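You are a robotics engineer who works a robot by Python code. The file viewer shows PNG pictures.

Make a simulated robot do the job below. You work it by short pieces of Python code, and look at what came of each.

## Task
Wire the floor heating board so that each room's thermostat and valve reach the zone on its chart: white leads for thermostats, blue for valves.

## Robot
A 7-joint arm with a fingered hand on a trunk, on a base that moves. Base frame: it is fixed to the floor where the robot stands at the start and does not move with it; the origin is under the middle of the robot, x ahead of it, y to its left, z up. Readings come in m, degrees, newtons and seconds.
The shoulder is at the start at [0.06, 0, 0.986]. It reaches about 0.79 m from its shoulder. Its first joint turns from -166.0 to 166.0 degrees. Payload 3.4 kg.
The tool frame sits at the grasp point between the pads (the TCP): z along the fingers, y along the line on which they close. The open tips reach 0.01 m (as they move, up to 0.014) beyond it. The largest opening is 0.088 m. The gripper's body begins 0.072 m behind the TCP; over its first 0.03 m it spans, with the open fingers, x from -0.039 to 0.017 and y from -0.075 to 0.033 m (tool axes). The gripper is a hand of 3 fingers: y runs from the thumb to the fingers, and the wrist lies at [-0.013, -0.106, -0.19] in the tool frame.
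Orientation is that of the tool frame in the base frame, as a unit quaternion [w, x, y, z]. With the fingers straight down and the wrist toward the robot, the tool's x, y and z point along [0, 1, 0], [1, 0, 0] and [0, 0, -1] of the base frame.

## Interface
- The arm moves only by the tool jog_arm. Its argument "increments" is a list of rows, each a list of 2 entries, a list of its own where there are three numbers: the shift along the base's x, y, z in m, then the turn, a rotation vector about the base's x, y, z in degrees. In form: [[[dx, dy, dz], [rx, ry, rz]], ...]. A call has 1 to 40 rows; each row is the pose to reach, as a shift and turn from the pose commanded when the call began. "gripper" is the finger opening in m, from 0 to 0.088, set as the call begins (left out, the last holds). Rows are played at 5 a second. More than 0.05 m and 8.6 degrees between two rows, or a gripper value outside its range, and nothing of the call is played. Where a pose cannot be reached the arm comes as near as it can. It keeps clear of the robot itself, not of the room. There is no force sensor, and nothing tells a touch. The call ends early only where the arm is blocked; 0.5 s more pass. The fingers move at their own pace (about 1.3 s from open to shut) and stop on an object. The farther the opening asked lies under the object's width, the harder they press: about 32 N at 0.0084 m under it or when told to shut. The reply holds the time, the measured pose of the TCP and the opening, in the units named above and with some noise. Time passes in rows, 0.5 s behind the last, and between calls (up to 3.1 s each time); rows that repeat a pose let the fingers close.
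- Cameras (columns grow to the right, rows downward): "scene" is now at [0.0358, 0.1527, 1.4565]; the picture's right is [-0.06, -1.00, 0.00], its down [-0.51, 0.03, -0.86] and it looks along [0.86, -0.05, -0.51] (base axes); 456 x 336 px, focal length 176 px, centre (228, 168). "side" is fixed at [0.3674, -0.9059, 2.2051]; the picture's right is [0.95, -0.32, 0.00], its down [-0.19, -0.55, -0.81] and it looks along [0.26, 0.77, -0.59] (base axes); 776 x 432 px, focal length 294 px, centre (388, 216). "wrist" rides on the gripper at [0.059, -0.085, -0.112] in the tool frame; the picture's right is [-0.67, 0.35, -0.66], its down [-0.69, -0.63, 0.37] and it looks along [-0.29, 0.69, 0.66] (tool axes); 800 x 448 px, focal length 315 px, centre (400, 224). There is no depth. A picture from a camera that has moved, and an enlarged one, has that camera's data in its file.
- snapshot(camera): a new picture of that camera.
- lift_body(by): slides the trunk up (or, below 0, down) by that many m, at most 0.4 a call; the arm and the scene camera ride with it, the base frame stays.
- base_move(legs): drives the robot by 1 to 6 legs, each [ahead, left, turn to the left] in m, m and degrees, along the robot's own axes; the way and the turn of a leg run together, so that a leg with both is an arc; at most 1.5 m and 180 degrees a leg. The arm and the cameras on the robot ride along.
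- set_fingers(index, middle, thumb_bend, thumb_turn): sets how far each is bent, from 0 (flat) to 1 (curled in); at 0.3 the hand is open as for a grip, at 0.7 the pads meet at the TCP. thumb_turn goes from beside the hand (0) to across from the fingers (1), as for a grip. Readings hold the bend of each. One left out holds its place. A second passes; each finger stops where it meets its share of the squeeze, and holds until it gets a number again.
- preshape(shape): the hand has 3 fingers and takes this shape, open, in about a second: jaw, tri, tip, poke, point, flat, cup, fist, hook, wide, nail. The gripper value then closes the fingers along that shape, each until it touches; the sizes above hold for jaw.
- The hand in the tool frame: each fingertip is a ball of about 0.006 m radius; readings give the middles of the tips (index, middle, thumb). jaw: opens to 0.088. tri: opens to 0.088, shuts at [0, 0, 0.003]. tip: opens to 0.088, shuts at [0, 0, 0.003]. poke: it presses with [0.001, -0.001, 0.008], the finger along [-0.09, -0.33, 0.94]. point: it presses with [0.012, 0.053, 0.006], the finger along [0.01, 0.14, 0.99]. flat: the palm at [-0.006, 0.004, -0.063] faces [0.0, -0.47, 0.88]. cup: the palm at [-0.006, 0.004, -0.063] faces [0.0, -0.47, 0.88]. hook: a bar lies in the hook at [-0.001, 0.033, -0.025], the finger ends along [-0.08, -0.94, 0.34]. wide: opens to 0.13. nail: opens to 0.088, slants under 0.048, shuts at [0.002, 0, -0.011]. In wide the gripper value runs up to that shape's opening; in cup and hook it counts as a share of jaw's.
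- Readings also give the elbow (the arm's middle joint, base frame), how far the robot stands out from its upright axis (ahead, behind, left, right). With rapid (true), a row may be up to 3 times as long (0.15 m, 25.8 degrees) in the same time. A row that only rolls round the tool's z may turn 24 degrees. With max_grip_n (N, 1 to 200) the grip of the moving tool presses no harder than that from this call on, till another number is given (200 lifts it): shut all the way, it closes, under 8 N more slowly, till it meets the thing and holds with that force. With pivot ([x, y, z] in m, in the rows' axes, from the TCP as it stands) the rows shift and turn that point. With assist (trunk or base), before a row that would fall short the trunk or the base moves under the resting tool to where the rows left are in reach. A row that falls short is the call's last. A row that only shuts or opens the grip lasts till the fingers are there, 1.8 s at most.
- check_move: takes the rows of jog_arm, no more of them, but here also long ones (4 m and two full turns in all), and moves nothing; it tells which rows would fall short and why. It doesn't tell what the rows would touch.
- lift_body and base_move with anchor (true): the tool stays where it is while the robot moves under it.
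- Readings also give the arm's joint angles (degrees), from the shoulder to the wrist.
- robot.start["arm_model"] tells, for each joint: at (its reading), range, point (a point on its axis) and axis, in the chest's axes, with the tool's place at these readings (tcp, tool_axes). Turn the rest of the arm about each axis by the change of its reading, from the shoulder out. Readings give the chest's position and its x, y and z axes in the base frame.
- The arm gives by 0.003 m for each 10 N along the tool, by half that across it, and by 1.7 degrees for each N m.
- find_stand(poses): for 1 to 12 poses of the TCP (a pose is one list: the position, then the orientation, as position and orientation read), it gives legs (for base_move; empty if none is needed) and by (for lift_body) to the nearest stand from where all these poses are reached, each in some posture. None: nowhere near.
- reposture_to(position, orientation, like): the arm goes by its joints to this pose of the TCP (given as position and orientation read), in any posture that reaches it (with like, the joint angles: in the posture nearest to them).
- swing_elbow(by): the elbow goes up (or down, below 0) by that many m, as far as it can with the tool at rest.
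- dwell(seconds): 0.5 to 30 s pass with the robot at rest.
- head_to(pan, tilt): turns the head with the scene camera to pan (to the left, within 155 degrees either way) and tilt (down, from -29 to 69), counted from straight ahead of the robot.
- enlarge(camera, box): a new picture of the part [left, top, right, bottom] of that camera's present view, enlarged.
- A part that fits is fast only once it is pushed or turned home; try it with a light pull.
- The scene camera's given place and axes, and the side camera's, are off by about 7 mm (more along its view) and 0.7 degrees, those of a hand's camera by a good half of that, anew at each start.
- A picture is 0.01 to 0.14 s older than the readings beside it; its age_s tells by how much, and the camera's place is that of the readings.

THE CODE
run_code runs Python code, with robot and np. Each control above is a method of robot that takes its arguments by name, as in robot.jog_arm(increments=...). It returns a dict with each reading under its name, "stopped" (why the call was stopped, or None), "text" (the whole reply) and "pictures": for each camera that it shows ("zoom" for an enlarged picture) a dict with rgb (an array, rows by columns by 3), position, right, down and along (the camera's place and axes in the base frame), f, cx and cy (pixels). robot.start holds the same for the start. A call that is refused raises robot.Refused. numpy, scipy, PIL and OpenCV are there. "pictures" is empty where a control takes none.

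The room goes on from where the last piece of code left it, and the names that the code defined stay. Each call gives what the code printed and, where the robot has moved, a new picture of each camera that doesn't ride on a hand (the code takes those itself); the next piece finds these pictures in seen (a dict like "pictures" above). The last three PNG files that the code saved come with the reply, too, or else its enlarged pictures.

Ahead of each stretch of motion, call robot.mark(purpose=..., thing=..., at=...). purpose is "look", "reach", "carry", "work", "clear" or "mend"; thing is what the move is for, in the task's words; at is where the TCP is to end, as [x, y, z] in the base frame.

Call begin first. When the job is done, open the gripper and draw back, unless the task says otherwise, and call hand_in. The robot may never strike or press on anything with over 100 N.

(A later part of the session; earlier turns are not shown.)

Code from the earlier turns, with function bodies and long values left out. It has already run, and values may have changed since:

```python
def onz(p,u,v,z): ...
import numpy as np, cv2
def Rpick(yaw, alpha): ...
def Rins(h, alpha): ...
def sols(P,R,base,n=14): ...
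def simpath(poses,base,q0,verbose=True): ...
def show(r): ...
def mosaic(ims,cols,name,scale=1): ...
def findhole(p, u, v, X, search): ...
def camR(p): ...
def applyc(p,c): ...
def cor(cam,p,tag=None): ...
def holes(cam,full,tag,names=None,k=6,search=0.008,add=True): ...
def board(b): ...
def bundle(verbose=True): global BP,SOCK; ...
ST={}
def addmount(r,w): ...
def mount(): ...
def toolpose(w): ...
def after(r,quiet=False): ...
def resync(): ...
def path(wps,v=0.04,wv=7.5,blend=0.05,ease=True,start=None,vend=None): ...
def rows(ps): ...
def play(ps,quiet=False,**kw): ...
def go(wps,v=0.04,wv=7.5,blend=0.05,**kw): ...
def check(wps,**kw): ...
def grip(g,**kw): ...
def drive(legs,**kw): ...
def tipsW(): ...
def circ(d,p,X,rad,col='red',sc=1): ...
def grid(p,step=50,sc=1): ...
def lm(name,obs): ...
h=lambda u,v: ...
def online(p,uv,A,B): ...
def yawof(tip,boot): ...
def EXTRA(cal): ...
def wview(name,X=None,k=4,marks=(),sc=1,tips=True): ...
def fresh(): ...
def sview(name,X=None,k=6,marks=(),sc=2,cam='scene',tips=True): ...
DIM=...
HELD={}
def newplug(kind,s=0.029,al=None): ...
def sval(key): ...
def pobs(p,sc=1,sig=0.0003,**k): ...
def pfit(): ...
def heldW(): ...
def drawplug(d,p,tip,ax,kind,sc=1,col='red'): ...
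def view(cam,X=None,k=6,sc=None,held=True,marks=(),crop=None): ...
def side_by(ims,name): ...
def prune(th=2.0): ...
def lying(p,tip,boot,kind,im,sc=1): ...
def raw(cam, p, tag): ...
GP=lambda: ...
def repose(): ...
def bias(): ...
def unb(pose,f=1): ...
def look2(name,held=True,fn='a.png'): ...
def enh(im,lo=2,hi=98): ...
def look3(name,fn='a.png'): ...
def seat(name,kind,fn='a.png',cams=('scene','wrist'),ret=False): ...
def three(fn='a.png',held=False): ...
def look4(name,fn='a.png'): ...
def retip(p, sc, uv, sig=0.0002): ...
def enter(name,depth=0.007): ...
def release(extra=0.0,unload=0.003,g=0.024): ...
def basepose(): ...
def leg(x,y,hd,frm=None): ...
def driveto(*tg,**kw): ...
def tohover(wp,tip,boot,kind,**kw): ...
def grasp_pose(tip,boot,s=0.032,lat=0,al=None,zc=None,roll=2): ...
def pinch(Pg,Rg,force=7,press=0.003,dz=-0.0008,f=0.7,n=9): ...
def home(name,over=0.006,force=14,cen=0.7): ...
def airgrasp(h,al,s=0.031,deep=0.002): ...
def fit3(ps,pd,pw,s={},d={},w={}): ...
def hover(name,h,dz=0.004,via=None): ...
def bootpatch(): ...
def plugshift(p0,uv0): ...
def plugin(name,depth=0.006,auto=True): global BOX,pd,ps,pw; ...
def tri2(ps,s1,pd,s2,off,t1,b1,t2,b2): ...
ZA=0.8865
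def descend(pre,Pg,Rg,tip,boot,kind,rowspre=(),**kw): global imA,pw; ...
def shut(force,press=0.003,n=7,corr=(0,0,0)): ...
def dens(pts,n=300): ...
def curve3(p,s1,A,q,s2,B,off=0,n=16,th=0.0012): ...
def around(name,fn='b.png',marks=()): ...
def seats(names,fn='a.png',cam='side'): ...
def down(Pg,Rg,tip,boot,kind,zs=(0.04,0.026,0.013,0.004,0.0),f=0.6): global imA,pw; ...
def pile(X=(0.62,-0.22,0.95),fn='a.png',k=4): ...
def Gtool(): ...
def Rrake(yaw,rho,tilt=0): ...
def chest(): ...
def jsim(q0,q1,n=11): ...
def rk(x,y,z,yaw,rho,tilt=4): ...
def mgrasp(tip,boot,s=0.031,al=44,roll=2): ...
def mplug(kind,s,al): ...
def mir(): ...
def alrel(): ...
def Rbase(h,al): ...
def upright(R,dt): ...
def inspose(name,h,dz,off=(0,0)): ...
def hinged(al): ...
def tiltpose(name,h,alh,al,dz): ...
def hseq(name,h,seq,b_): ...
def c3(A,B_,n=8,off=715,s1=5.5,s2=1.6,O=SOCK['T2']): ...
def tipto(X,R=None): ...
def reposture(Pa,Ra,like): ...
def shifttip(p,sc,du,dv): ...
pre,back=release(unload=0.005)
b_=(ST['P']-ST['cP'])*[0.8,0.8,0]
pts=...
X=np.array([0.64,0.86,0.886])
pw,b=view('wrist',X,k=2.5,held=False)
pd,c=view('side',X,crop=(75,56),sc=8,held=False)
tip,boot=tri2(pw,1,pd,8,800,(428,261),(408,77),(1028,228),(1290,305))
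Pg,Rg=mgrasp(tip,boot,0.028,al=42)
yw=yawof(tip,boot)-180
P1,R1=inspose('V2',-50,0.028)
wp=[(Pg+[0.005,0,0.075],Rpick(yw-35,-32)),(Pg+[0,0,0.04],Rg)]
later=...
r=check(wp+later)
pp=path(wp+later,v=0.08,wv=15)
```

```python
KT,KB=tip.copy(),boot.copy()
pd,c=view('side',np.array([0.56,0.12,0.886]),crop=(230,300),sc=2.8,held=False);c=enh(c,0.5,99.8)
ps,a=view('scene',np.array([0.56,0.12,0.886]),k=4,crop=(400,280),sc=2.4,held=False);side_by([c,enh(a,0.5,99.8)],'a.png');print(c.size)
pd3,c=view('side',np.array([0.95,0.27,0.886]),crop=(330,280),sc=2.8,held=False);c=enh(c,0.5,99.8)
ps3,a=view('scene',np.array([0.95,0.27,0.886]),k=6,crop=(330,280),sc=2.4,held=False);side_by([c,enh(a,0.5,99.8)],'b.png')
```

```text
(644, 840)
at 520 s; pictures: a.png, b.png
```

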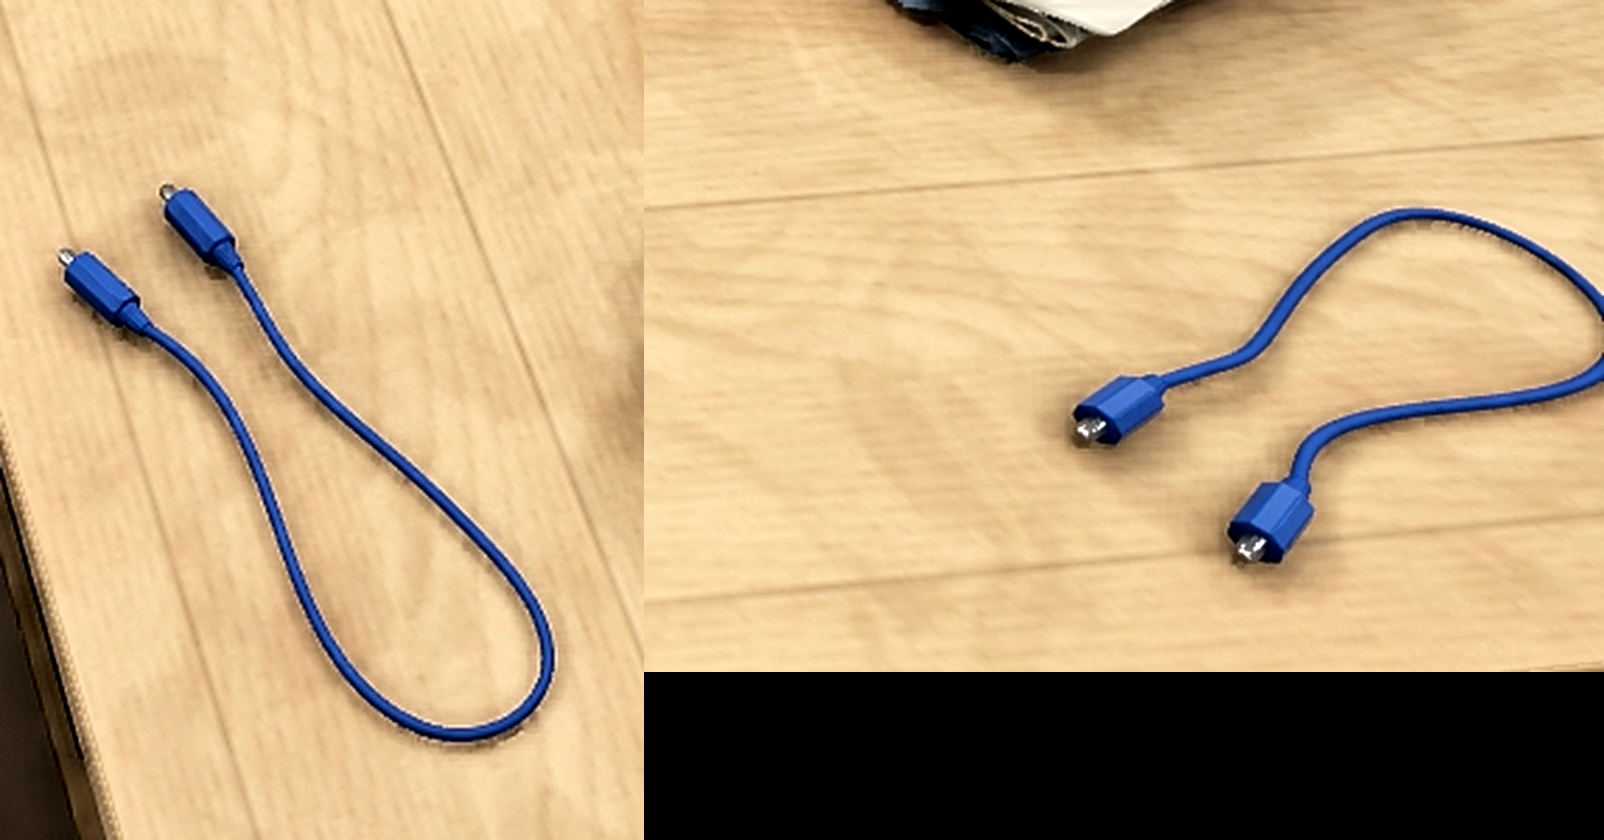

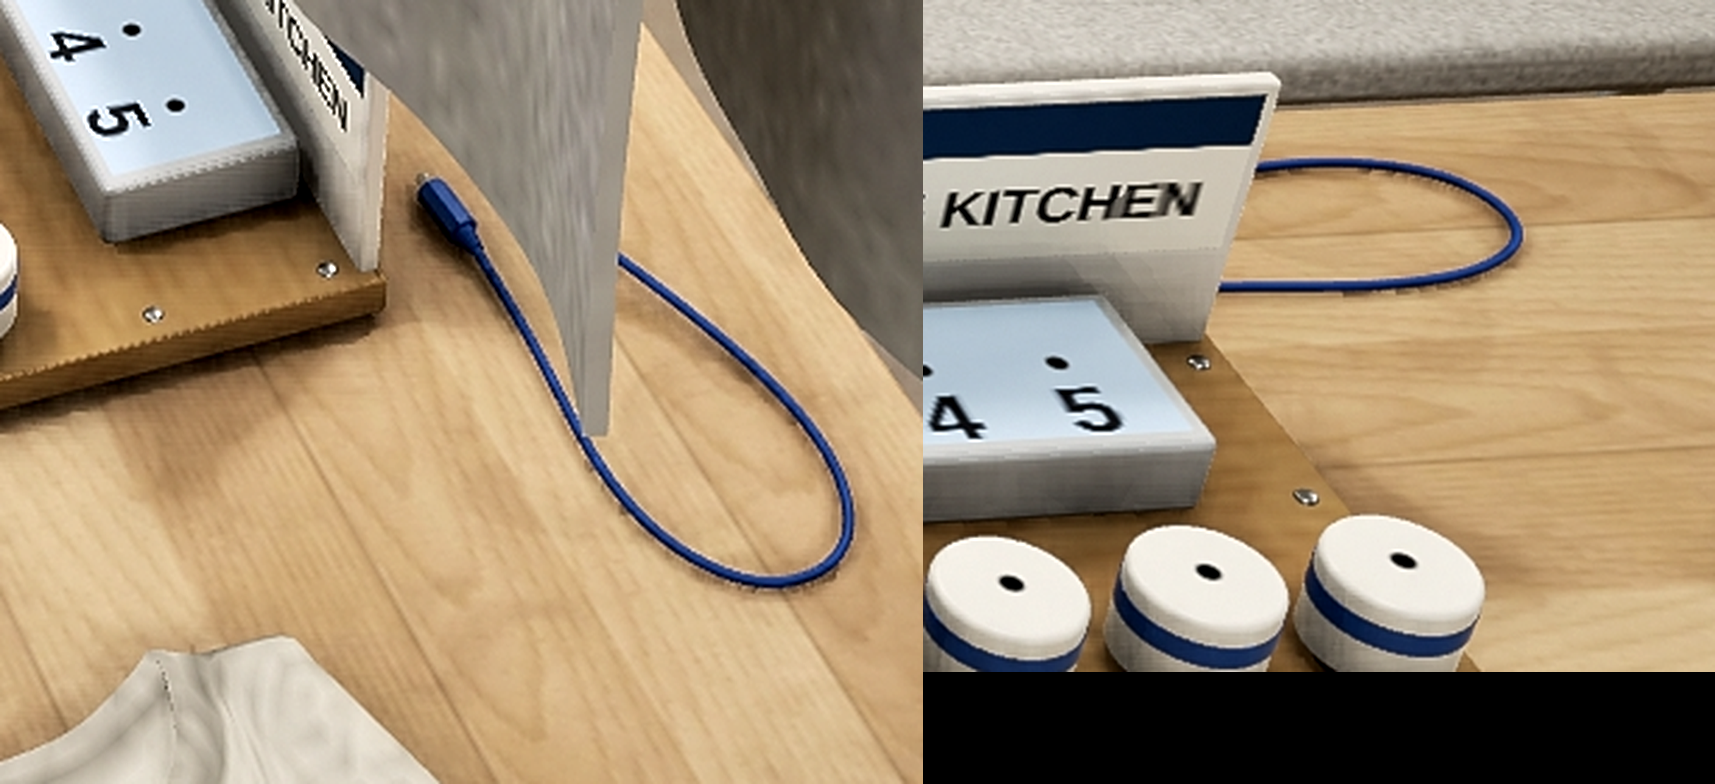

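```python
tip,boot=tri2(pd,2.8,ps,2.4,644,(63,250),(150,330),(1244,556),(1301,476))
tip=onz(pd,63/2.8,250/2.8,ZA);boot=onz(pd,150/2.8,330/2.8,ZA);print(tip,boot,yawof(tip,boot),np.linalg.norm(tip-boot))
t2=onz(pd,164/2.8,186/2.8,ZA);b2=onz(pd,237/2.8,268/2.8,ZA);print(t2,b2,yawof(t2,b2))
Pg,Rg=grasp_pose(tip,boot,0.028,al=43)
for base in [(0.205,0.40,0.985,-1),(0.205,0.46,0.985,-1),(0.22,0.50,0.985,-1),(0.205,0.44,1.06,-1)]:
    S_=sols(Pg+[0,0,0.03],Rg,base,n=16);print(base,sorted([(abs(s_[0][5]),s_[0],s_[1]) for s_ in S_])[:3])
```

```text
[0.4945 0.215  0.8874] [0.5152 0.1729 0.8879] len 0.0469 yaw 116.2 err 0.3 0.3
[0.4949 0.2159 0.8865] [0.515  0.1739 0.8865] 115.66435812242608 0.046535344443326916
[0.5332 0.2319 0.8865] [0.5483 0.1898 0.8865] 109.80239117392001
(0.205, 0.4, 0.985, -1) [(114, [13, 41, -30, 80, -7, 114, 93], [0.45, 0.34, 1.16]), (115, [-7, 59, -70, 80, 13, 115, 71], [0.5, 0.39, 1.11]), (115, [-7, 60, -70, 80, 13, 115, 70], [0.5, 0.39, 1.11])]
(0.205, 0.46, 0.985, -1) []
(0.22, 0.5, 0.985, -1) []
(0.205, 0.44, 1.06, -1) [(107, [15, 56, -36, 73, -1, 107, 88], [0.48, 0.35, 1.18]), (107, [23, 52, -22, 73, -8, 107, 95], [0.47, 0.33, 1.2]), (108, [5, 64, -56, 73, 12, 108, 77], [0.5, 0.38, 1.15])]
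at 520 s; pictures: none, as the robot has not moved
```

```python
def minq6(P,R,base,n=8):
    S_=sols(P,R,base,n=n);return min([abs(s_[0][5]) for s_ in S_]) if S_ else None
for bz in (0.985,1.05):
  for by in (0.25,0.32,0.39,0.46):
    print(bz,by,[minq6(grasp_pose(tip,boot,0.028,al=a)[0]+[0,0,0.02],grasp_pose(tip,boot,0.028,al=a)[1],(0.22,by,bz,-1)) for a in (36,43)])
```

```text
0.985 0.25 [109, 112]
0.985 0.32 [105, 109]
0.985 0.39 [107, 111]
0.985 0.46 [106, 113]
1.05 0.25 [96, 99]
1.05 0.32 [95, 103]
1.05 0.39 [97, 102]
1.05 0.46 [101, 106]
at 520 s; pictures: none, as the robot has not moved
```

```python
bp=np.array(basepose());tg=np.array([0.215,0.36]);sh=np.r_[bp[:2]-tg,0]
Pm=Pg+[0.03,0.0,0.12]+sh;c0=ST['cP'].copy()
wp=[(c0+[-0.02,-0.02,0.05],ST['cR']),(Pm,Rpick(135,18))]
later=[(Pg+[0.004,0,0.075],Rpick(120,32)),(Pg+[0,0,0.04],grasp_pose(tip,boot,0.028,al=40)[1]),(Pg+[0,0,0.018],Rg),(Pg-[0,0,0.003],Rg)]
r=check(wp+[(p_+sh,R_) for p_,R_ in later])
if 'every row' in r['text']:
    robot.mark(purpose='reach',thing='blue lead',at=Pg.tolist())
    go(wp,gripper=0.023,max_grip_n=9);driveto((tg[0],tg[1],-1.0))
    r=check(later)
    if 'every row' in r['text']: pw=tohover(later[:2],tip,boot,'b',blend=0.02)
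```

```text
every row is in reach
fingertips at the last pose, as now bent (base frame): [[0.496, 0.478, 0.882], [0.513, 0.455, 0.924], [0.503, 0.482, 0.883]]
t 525.0 P [0.5279 0.4779 1.0086] gap 0.0199 q [ 45  13  31  93 -31 109 114] | off mm [ 1.   1.  -0.4] deg [-0.1  0.   0.1]
t 527.3 P [0.5383 0.1869 1.0093] gap 0.0199 q [ 45  13  31  93 -31 109 114]
base [ 0.215   0.3561 -1.088 ]
every row is in reach
fingertips at the last pose, as now bent (base frame): [[0.491, 0.184, 0.882], [0.521, 0.171, 0.919], [0.523, 0.198, 0.882]]
t 528.9 P [0.507  0.1885 0.9291] gap 0.0199 q [ 47  30  24  91 -20 115 120] | off mm [ 0.  -0.1  0.2] deg [-0.3  0.1  0.2]
[[0.0002, 0.0167, 0.0046], [-0.006, -0.0029, -0.0394], [-0.0003, -0.018, 0.0029]]
at 529 s; pictures: scene, side, a.png
```

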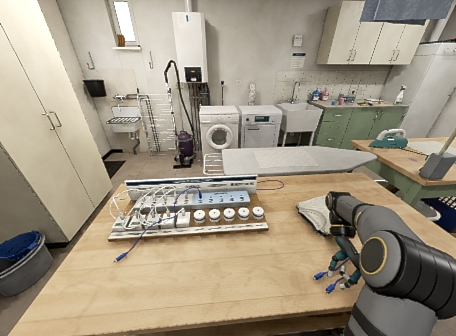

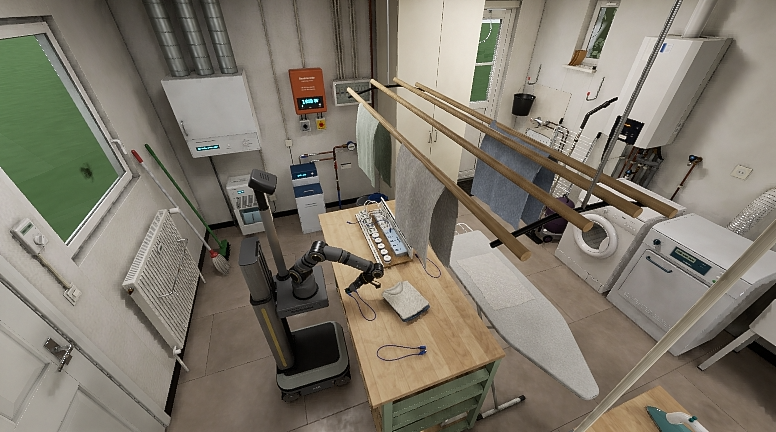

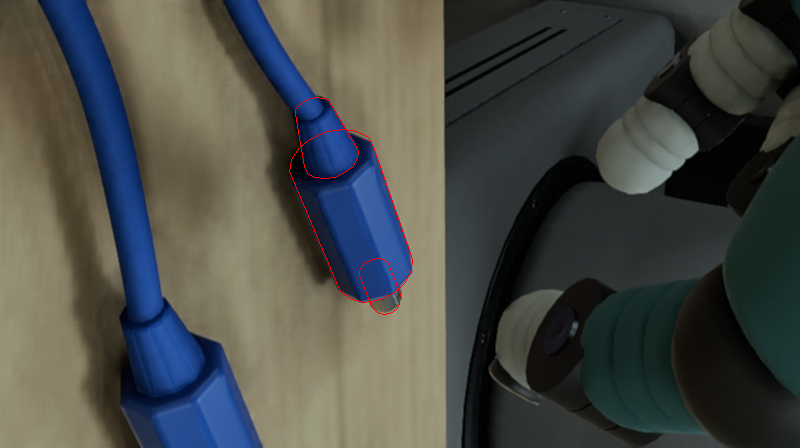

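```python
b_=(ST['P']-ST['cP'])*0.6;b_[2]=0.0015
play([(Pg-b_+[0,0,z],grasp_pose(tip,boot,0.028,al=a)[1]) for z,a in ((0.031,41),(0.019,42.5),(0.009,43),(0.003,43),(0,43))]);e=ST['P']-Pg
print(np.round(tipsW()[0],4),np.round(tipsW()[2],4),'err',np.round(e*1e3,1))
pw,imA=view('wrist',GP(),k=5,crop=(450,448),held=False);lying(pw,tip,boot,'b',imA)
if np.linalg.norm(e[:2])<0.003 and e[2]<0.002: print(shut(9,corr=(-e[0]*.5,-e[1]*.5,0)))
newplug('b',0.027,34);c0=ST['cP'].copy();P1,R1=inspose('ZV2',62,0.028)
ps_=[(c0+[0,0,0.006],Rg),(c0+[0.001,0,0.016],Rpick(117,42))]
ps_+=path([(c0+[0.015,0.01,0.07],Rpick(128,30)),(np.array([0.575,0.33,1.09]),Rpick(180,8)),(np.array([0.68,0.51,1.13]),Rpick(-135,-25)),(P1+[-0.05,0.0,0.075],R1),(P1,R1)],start=ps_[-1],v=0.04,wv=8,blend=0.04)
r=robot.check_move(increments=rows(ps_+[(P1-[0,0,0.045],R1)]));print(len(ps_),r['text'][:120])
```

```text
t 530.4 P [0.5065 0.1866 0.8891] gap 0.0214 q [ 46  36  22  91 -20 112 120] | off mm [-0.4 -2.   1.7] deg [-0.2 -0.  -0.3]
[0.49   0.1821 0.8862] [0.5218 0.1971 0.8884] err [-0.4 -2.   0.2]
t 532.2 P [0.5068 0.1883 0.8894] gap 0.0047 q [ 46  36  22  91 -20 112 120] | off mm [-0.3 -1.3  5. ] deg [-0.1  0.4 -0.2]
[[0.0001, 0.0111, 0.0056], [-0.0066, -0.003, -0.0451], [-0.0007, -0.0098, 0.0016]] [0.4951 0.1868 0.8857] [0.515  0.194  0.8883] gap 0.0213
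True
26 every row is in reach
fingertips at the last pose, as now bent (base frame): [[0.895, 0.54, 0.939], [0.861, 0.507, 0.961
at 532 s; pictures: scene, side, a.png
```

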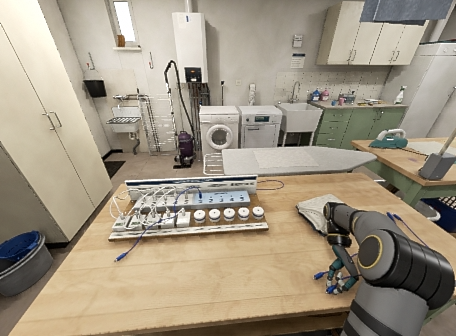

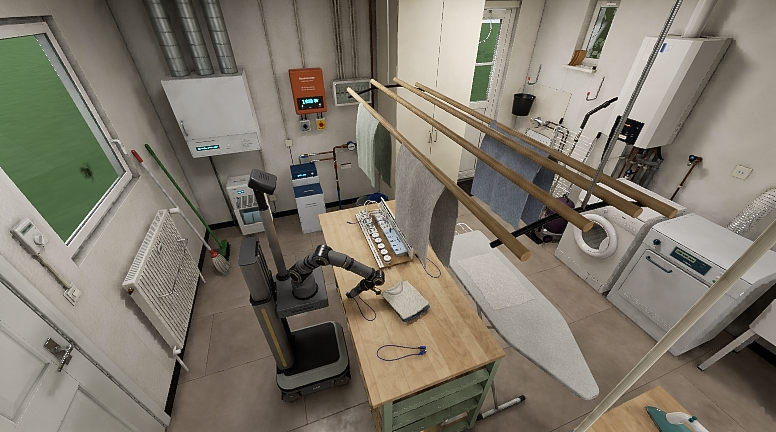

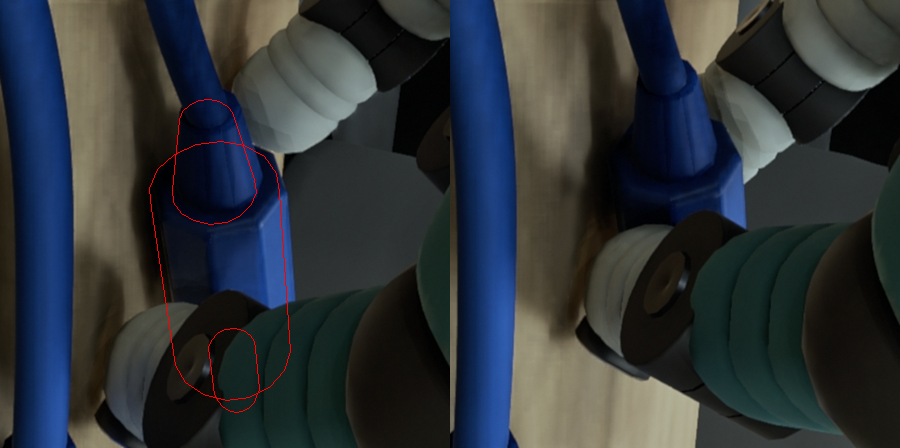

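```python
robot.mark(purpose='carry',thing='blue lead',at=[float(v) for v in ps_[-1][0]])
r=play(ps_)
ps,pd,pw=three(held=True)
import inspect
print(heldW())
```

```text
t 538.0 P [0.8857 0.5413 0.9847] gap 0.0034 q [  4  31  22  88 -32   0  87] | off mm [ 3.4 -0.3 -3. ] deg [-0.1  0.1 -0. ]
(array([0.8876, 0.5434, 0.9555]), array([-0.001 , -0.0019, -1.    ]))
at 538 s; pictures: scene, side, a.png
```

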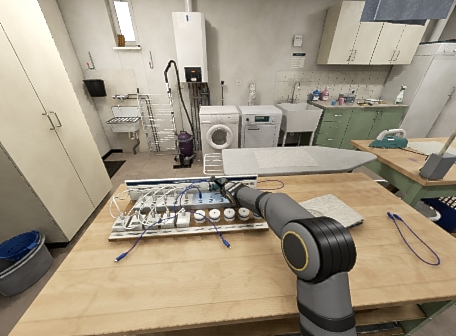

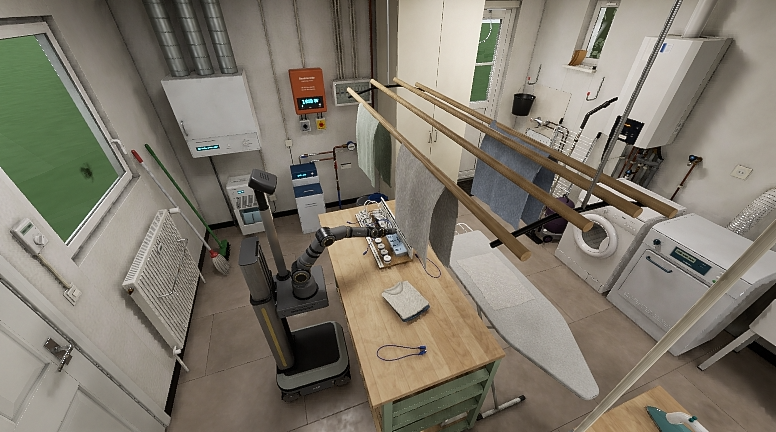

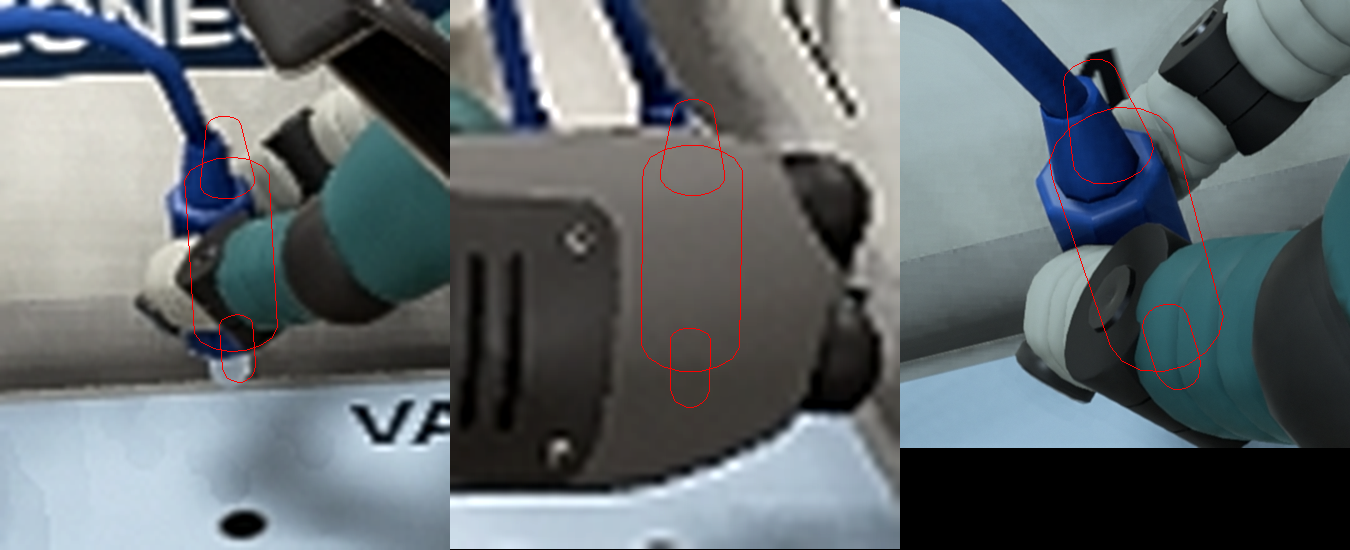

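```python
print({k:v for k,v in r.items() if k not in ('pictures','text')} if isinstance(r,dict) else r)
print(tipsW())
from PIL import Image
w_=robot.snapshot(camera='wrist')['pictures']['wrist']
Image.fromarray(w_['rgb']).resize((1600,896),Image.LANCZOS).save('c.png')
pile((0.8,0.5,0.93),'b.png',4)
print(HELD)
```

```text
True
[array([0.8961, 0.5404, 0.9829]), array([0.863 , 0.5027, 1.0064]), array([0.8766, 0.5486, 0.982 ])]
{'kind': 'b', 'obs': [], 'd0': array([-0.829 ,  0.    ,  0.5592]), 's0': 0.027, 'tip': array([-0.0227,  0.0007,  0.0187]), 'd': array([-0.829 ,  0.    ,  0.5592])}
at 539 s; pictures: c.png, b.png
```

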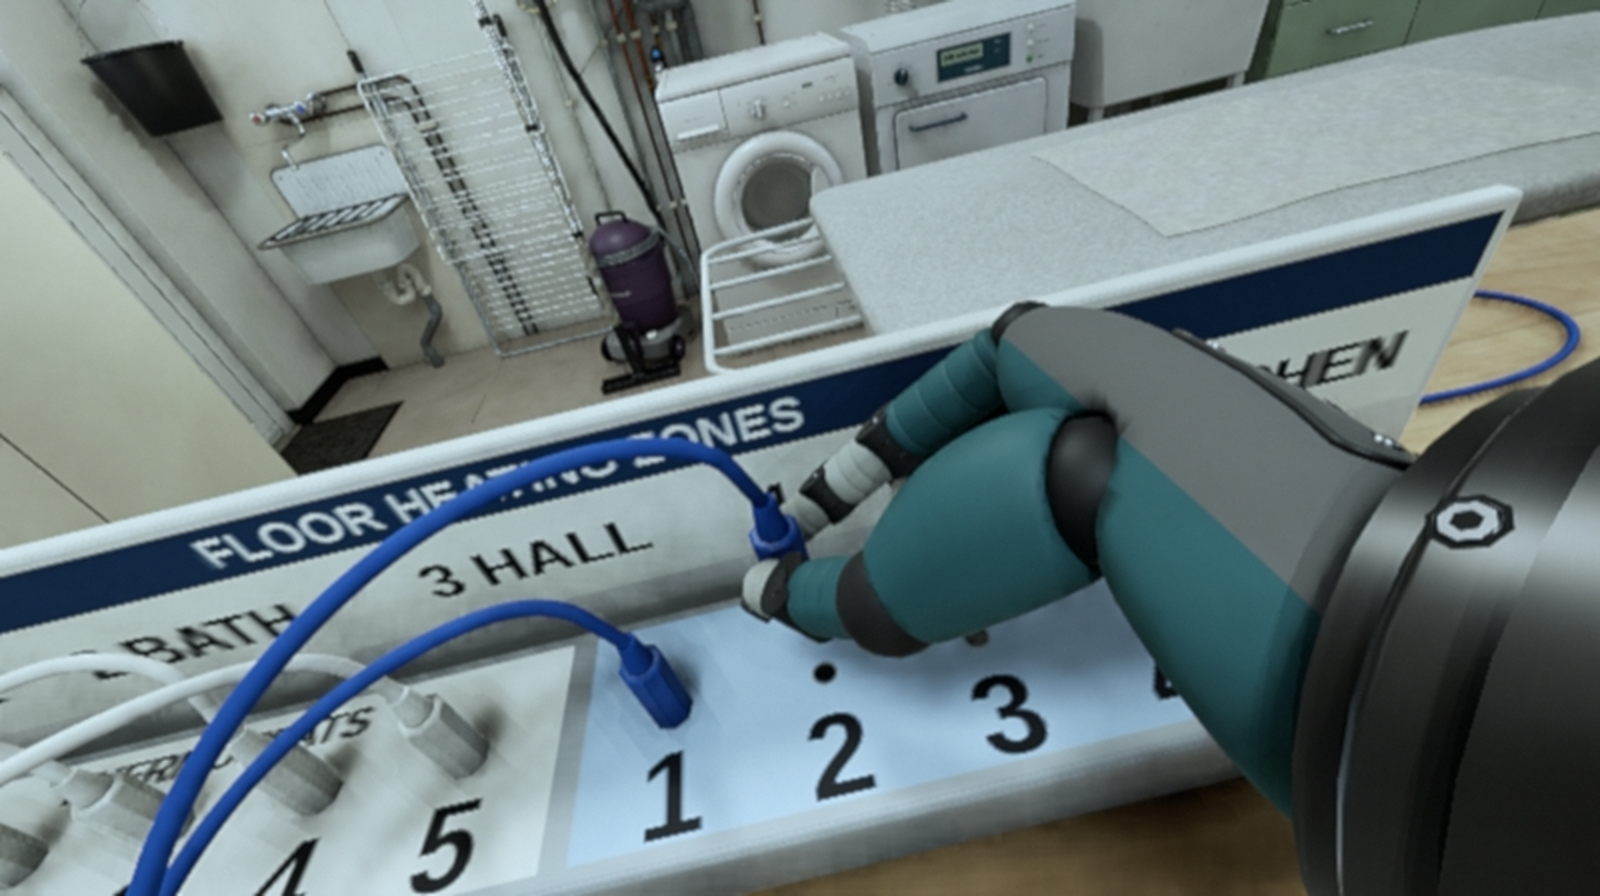

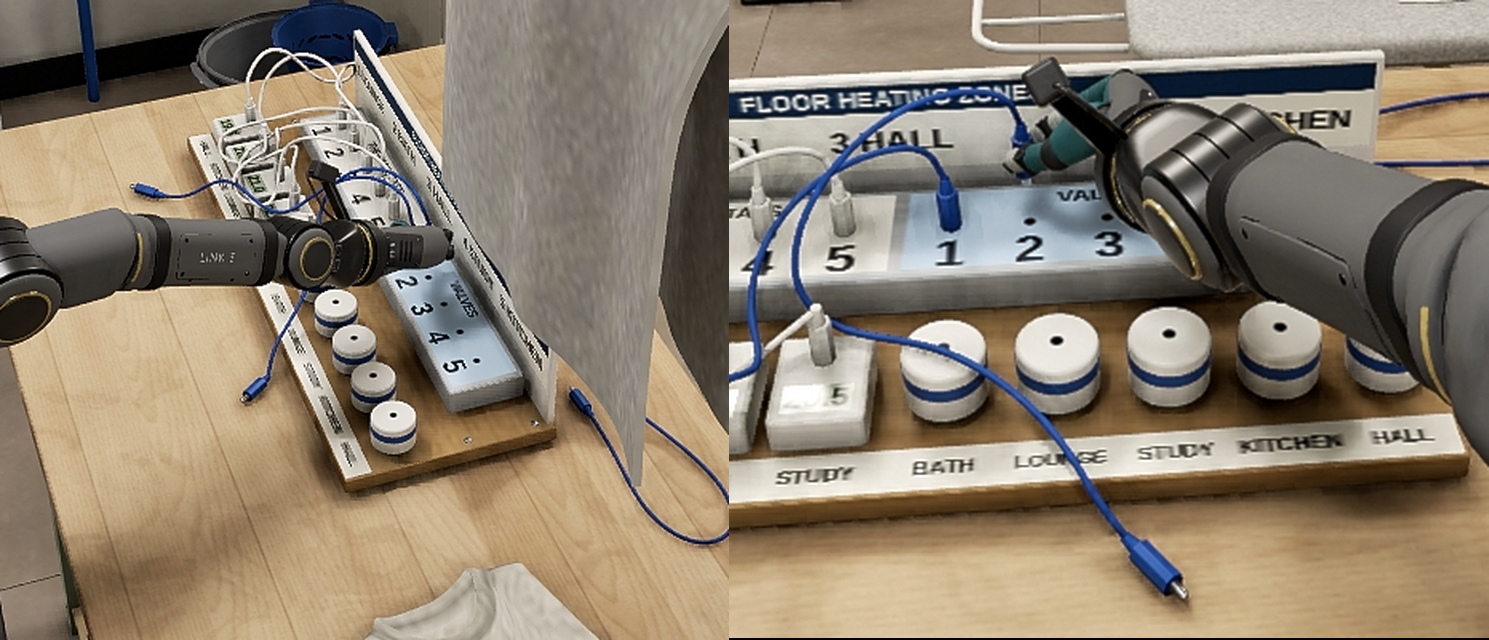

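```python
print(fit3(ps,pd,pw,dict(tip=(229,378),boot=(202,133)),{},dict(boot=(1068,98),rear=(1096,172))))
print(heldW(),alrel())
ps,pd,pw=three(held=True)
```

```text
tip(tool) mm [ 19.3 -71.  -67.1] sd [0.3 0.5 0.5] side 29.9 pitch -15.5 deg s -90.8 res [ 14.7 -41.   16.7   0.1 -13.2  29.1 -21.2  32.6 -36.6  13.4 -39.3   6.5  -1.4]
(array([0.802 , 0.5351, 1.0383]), array([ 0.5057, -0.007 , -0.8627]))
None
(array([0.802 , 0.5351, 1.0383]), array([ 0.5057, -0.007 , -0.8627])) 49.13299046645378
at 539 s; pictures: a.png
```

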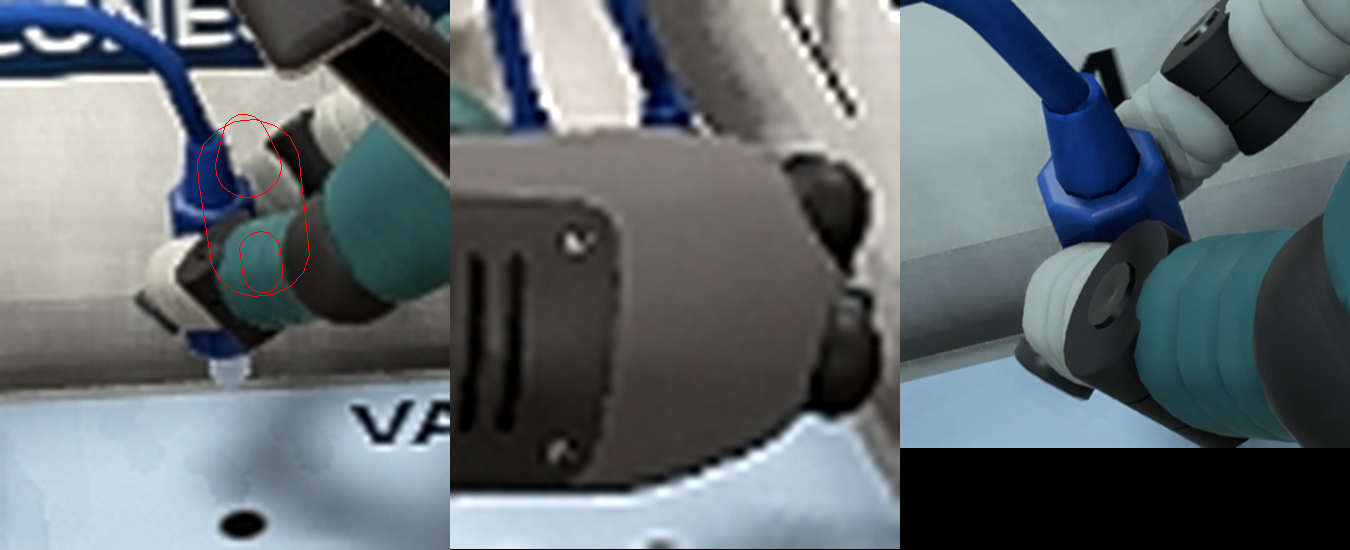

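```python
import dis,types
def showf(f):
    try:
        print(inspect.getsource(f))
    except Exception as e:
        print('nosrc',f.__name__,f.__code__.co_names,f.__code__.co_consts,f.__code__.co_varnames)
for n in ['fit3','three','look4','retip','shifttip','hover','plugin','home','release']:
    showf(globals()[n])
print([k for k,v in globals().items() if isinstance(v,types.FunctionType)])
```

```text
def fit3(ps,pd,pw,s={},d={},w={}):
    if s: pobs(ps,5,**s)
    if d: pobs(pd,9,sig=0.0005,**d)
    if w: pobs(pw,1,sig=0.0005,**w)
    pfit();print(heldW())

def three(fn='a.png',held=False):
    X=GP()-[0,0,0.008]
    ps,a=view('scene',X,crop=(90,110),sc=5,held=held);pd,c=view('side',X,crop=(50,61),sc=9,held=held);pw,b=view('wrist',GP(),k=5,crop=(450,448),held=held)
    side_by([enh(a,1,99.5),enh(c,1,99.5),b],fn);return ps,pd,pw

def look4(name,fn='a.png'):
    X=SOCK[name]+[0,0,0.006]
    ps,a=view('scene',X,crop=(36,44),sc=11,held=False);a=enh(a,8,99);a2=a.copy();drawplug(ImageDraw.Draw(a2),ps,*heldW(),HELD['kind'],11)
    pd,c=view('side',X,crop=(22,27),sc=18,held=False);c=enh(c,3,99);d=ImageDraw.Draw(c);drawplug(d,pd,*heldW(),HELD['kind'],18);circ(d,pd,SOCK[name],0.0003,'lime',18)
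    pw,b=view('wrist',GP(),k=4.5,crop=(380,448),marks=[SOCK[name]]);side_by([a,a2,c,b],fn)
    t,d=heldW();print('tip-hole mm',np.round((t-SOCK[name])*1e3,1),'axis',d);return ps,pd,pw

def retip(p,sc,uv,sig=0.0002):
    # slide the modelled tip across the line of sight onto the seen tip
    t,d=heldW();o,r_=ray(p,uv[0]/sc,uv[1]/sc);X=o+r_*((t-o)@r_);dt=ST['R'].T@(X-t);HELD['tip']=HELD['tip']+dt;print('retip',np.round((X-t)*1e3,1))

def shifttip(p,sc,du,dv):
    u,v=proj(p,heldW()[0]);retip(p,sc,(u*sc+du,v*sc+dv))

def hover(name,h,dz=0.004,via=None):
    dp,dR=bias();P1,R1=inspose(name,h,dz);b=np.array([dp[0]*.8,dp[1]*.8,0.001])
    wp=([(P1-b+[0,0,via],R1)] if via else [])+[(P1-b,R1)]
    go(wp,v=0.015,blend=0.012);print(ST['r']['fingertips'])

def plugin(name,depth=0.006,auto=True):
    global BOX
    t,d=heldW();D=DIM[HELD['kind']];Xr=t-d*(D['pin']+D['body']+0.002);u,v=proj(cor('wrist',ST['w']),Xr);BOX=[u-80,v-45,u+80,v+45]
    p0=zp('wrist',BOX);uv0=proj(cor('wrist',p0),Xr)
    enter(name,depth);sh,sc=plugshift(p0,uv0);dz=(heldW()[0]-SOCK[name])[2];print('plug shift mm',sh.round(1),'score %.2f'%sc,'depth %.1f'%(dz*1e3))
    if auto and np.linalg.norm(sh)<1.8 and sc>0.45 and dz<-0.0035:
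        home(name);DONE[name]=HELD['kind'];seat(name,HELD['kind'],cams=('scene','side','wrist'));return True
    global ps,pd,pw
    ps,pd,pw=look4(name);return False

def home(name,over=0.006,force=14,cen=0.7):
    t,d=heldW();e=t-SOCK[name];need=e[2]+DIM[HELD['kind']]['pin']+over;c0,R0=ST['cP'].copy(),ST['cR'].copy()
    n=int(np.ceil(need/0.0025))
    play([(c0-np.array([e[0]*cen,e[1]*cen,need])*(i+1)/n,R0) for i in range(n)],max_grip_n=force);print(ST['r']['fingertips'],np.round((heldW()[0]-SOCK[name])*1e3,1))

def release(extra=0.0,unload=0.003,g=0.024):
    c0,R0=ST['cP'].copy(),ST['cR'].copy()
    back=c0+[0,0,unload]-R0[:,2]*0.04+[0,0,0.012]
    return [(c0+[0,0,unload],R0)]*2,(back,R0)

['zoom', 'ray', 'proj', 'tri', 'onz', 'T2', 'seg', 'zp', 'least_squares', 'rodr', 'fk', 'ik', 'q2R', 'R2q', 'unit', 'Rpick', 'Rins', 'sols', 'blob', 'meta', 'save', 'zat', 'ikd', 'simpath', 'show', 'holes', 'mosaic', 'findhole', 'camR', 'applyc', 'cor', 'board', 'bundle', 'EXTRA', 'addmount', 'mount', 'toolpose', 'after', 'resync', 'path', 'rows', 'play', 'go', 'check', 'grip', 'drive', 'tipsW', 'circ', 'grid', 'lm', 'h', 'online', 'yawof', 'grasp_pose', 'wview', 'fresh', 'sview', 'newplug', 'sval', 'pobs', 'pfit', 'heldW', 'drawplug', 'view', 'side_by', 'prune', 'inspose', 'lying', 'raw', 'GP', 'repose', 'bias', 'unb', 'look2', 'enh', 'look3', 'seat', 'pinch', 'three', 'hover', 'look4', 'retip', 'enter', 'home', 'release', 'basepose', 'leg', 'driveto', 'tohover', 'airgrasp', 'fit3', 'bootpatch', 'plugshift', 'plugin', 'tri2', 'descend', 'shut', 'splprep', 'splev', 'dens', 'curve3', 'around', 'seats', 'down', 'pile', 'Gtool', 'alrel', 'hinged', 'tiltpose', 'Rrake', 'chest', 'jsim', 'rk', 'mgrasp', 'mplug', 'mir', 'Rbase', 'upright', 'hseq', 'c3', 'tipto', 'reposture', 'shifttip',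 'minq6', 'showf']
at 539 s; pictures: none, as the robot has not moved
```

```python
newplug('b',0.027,34)
ps,pd,pw=three()
fit3(ps,pd,pw,dict(tip=(229,378),boot=(202,133)),{},dict(boot=(1068-900,98),rear=(1096-900,172)))
print(alrel())
ps,pd,pw=three(held=True)
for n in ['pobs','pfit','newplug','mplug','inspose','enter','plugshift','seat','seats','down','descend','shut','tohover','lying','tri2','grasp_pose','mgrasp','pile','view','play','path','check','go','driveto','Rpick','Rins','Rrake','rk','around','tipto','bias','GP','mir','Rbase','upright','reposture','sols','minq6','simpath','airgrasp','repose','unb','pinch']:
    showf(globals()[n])
print(DIM)
```

```text
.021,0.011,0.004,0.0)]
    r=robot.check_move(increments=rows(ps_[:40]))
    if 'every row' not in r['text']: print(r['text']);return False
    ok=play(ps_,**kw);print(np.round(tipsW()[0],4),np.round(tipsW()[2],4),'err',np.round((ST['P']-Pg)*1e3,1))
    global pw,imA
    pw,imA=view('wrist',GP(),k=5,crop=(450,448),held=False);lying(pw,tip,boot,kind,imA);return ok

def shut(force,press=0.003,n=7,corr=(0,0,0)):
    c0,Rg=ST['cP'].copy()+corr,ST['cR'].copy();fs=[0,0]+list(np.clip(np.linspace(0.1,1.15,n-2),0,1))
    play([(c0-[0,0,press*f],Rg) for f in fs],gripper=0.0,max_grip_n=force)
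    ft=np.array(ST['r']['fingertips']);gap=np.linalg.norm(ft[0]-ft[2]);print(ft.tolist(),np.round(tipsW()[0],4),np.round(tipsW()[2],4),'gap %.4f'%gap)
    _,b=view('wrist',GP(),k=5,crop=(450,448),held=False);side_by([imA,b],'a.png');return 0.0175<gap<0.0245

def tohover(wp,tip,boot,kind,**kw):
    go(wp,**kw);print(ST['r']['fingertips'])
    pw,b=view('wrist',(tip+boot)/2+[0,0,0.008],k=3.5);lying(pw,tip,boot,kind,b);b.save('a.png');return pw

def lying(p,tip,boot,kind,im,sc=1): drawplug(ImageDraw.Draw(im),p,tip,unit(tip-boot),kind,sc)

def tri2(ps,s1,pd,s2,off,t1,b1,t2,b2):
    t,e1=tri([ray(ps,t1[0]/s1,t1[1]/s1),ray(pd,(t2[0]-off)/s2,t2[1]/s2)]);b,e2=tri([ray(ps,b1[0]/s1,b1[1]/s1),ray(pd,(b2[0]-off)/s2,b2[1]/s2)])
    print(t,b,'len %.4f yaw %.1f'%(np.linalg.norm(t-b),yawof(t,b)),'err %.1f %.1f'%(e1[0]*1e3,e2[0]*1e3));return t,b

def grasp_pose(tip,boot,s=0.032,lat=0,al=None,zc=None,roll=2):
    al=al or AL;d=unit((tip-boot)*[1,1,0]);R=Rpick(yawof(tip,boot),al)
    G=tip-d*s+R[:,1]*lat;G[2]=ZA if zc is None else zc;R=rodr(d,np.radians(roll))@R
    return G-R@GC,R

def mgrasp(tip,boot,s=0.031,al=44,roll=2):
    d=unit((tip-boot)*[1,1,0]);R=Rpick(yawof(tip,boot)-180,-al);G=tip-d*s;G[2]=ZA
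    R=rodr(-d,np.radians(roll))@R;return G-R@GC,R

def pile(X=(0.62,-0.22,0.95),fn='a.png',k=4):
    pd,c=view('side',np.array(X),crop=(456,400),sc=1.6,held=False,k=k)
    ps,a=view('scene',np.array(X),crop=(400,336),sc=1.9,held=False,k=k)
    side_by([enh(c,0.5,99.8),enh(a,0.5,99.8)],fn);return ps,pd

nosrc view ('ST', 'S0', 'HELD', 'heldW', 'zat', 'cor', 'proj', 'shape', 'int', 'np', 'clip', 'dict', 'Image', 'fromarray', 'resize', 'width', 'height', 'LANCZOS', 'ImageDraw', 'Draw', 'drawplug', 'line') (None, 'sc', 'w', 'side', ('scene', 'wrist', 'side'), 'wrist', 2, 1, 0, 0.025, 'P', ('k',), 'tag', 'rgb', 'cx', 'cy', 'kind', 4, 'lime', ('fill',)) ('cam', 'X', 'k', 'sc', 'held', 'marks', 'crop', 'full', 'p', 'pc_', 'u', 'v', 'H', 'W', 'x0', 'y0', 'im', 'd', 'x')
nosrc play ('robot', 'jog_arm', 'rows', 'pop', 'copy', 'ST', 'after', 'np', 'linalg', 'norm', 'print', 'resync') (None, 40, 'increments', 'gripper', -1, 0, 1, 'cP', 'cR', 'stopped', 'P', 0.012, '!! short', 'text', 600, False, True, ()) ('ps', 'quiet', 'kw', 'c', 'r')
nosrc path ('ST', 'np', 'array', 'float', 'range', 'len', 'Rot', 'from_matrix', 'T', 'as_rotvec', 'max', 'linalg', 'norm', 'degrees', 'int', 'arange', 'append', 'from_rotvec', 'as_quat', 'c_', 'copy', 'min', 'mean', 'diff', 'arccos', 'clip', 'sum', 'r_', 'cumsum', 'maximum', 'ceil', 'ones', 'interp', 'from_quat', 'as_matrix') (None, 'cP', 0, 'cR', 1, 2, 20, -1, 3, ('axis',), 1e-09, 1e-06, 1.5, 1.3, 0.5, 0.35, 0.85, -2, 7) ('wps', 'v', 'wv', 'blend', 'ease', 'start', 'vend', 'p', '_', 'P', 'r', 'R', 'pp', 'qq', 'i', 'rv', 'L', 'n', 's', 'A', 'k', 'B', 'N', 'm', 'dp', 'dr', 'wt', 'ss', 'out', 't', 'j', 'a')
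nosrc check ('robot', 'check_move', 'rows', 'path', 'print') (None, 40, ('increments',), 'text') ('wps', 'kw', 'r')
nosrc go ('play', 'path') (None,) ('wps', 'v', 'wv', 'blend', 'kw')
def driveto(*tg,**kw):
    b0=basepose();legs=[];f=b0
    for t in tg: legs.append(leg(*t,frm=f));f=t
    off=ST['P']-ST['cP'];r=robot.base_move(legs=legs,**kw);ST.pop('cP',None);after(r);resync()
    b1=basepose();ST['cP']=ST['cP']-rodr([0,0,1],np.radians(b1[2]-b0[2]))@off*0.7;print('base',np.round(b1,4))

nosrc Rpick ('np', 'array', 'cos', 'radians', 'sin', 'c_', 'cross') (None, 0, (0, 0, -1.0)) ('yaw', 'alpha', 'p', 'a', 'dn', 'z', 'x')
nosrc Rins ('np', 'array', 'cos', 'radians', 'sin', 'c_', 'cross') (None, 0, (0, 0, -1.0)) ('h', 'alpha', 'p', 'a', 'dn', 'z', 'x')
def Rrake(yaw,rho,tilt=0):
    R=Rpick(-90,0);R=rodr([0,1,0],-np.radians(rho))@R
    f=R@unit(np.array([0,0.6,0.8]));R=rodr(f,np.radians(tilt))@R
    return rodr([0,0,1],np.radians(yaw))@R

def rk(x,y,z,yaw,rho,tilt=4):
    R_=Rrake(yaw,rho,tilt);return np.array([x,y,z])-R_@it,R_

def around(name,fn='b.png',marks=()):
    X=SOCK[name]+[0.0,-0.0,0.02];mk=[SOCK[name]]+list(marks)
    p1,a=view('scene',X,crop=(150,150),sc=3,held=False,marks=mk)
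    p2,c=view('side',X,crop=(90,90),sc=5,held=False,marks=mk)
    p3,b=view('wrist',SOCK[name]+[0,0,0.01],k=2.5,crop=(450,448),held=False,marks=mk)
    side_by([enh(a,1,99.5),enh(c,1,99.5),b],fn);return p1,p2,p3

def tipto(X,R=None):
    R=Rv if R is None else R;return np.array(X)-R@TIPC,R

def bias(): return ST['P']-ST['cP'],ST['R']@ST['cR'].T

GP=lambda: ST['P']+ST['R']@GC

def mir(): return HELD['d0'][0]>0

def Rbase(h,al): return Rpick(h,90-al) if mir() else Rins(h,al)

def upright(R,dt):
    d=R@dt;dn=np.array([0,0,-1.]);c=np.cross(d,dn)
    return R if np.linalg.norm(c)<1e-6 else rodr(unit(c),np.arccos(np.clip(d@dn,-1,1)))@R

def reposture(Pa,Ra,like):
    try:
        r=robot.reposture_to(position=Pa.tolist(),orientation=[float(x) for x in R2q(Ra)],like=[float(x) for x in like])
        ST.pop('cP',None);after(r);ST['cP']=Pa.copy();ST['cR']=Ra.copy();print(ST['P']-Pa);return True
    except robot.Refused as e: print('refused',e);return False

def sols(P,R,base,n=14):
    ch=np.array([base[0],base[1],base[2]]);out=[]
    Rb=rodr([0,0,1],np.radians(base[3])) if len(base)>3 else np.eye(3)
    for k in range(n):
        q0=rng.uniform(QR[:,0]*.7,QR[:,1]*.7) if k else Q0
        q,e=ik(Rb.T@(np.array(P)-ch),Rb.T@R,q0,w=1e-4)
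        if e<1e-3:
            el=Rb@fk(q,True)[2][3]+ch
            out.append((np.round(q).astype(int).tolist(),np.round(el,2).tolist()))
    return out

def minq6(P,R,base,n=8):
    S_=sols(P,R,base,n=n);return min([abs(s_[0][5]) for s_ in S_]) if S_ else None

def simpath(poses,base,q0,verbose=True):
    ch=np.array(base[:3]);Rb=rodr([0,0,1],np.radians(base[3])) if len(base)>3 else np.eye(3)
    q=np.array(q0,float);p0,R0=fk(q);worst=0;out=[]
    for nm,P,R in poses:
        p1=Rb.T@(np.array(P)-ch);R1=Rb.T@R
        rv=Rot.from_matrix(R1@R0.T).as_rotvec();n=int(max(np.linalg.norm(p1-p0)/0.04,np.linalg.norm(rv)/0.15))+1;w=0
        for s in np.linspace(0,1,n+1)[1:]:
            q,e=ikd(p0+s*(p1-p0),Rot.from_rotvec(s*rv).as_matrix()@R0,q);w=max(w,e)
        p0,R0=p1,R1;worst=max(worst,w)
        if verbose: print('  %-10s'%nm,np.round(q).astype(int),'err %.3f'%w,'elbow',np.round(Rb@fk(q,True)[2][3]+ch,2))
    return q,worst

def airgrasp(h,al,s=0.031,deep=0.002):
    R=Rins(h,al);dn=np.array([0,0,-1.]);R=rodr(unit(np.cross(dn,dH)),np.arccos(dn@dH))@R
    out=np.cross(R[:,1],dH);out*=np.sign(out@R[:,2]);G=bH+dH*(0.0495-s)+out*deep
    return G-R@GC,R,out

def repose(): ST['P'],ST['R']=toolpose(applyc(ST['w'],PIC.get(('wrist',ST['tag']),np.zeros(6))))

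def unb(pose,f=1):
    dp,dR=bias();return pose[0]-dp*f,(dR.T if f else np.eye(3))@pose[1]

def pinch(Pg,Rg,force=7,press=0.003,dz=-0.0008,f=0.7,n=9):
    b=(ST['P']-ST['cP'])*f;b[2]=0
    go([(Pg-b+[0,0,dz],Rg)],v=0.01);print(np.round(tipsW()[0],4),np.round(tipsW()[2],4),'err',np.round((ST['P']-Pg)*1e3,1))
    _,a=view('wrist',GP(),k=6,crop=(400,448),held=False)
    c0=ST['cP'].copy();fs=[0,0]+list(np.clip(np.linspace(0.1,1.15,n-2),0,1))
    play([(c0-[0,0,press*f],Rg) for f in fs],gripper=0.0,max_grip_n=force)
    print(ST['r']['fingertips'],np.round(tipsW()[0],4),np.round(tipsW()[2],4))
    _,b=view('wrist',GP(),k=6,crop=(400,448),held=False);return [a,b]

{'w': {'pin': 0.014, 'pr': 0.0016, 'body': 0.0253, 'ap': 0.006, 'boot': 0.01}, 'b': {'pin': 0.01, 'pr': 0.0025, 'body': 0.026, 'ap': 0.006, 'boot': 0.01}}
at 539 s; pictures: a.png
```

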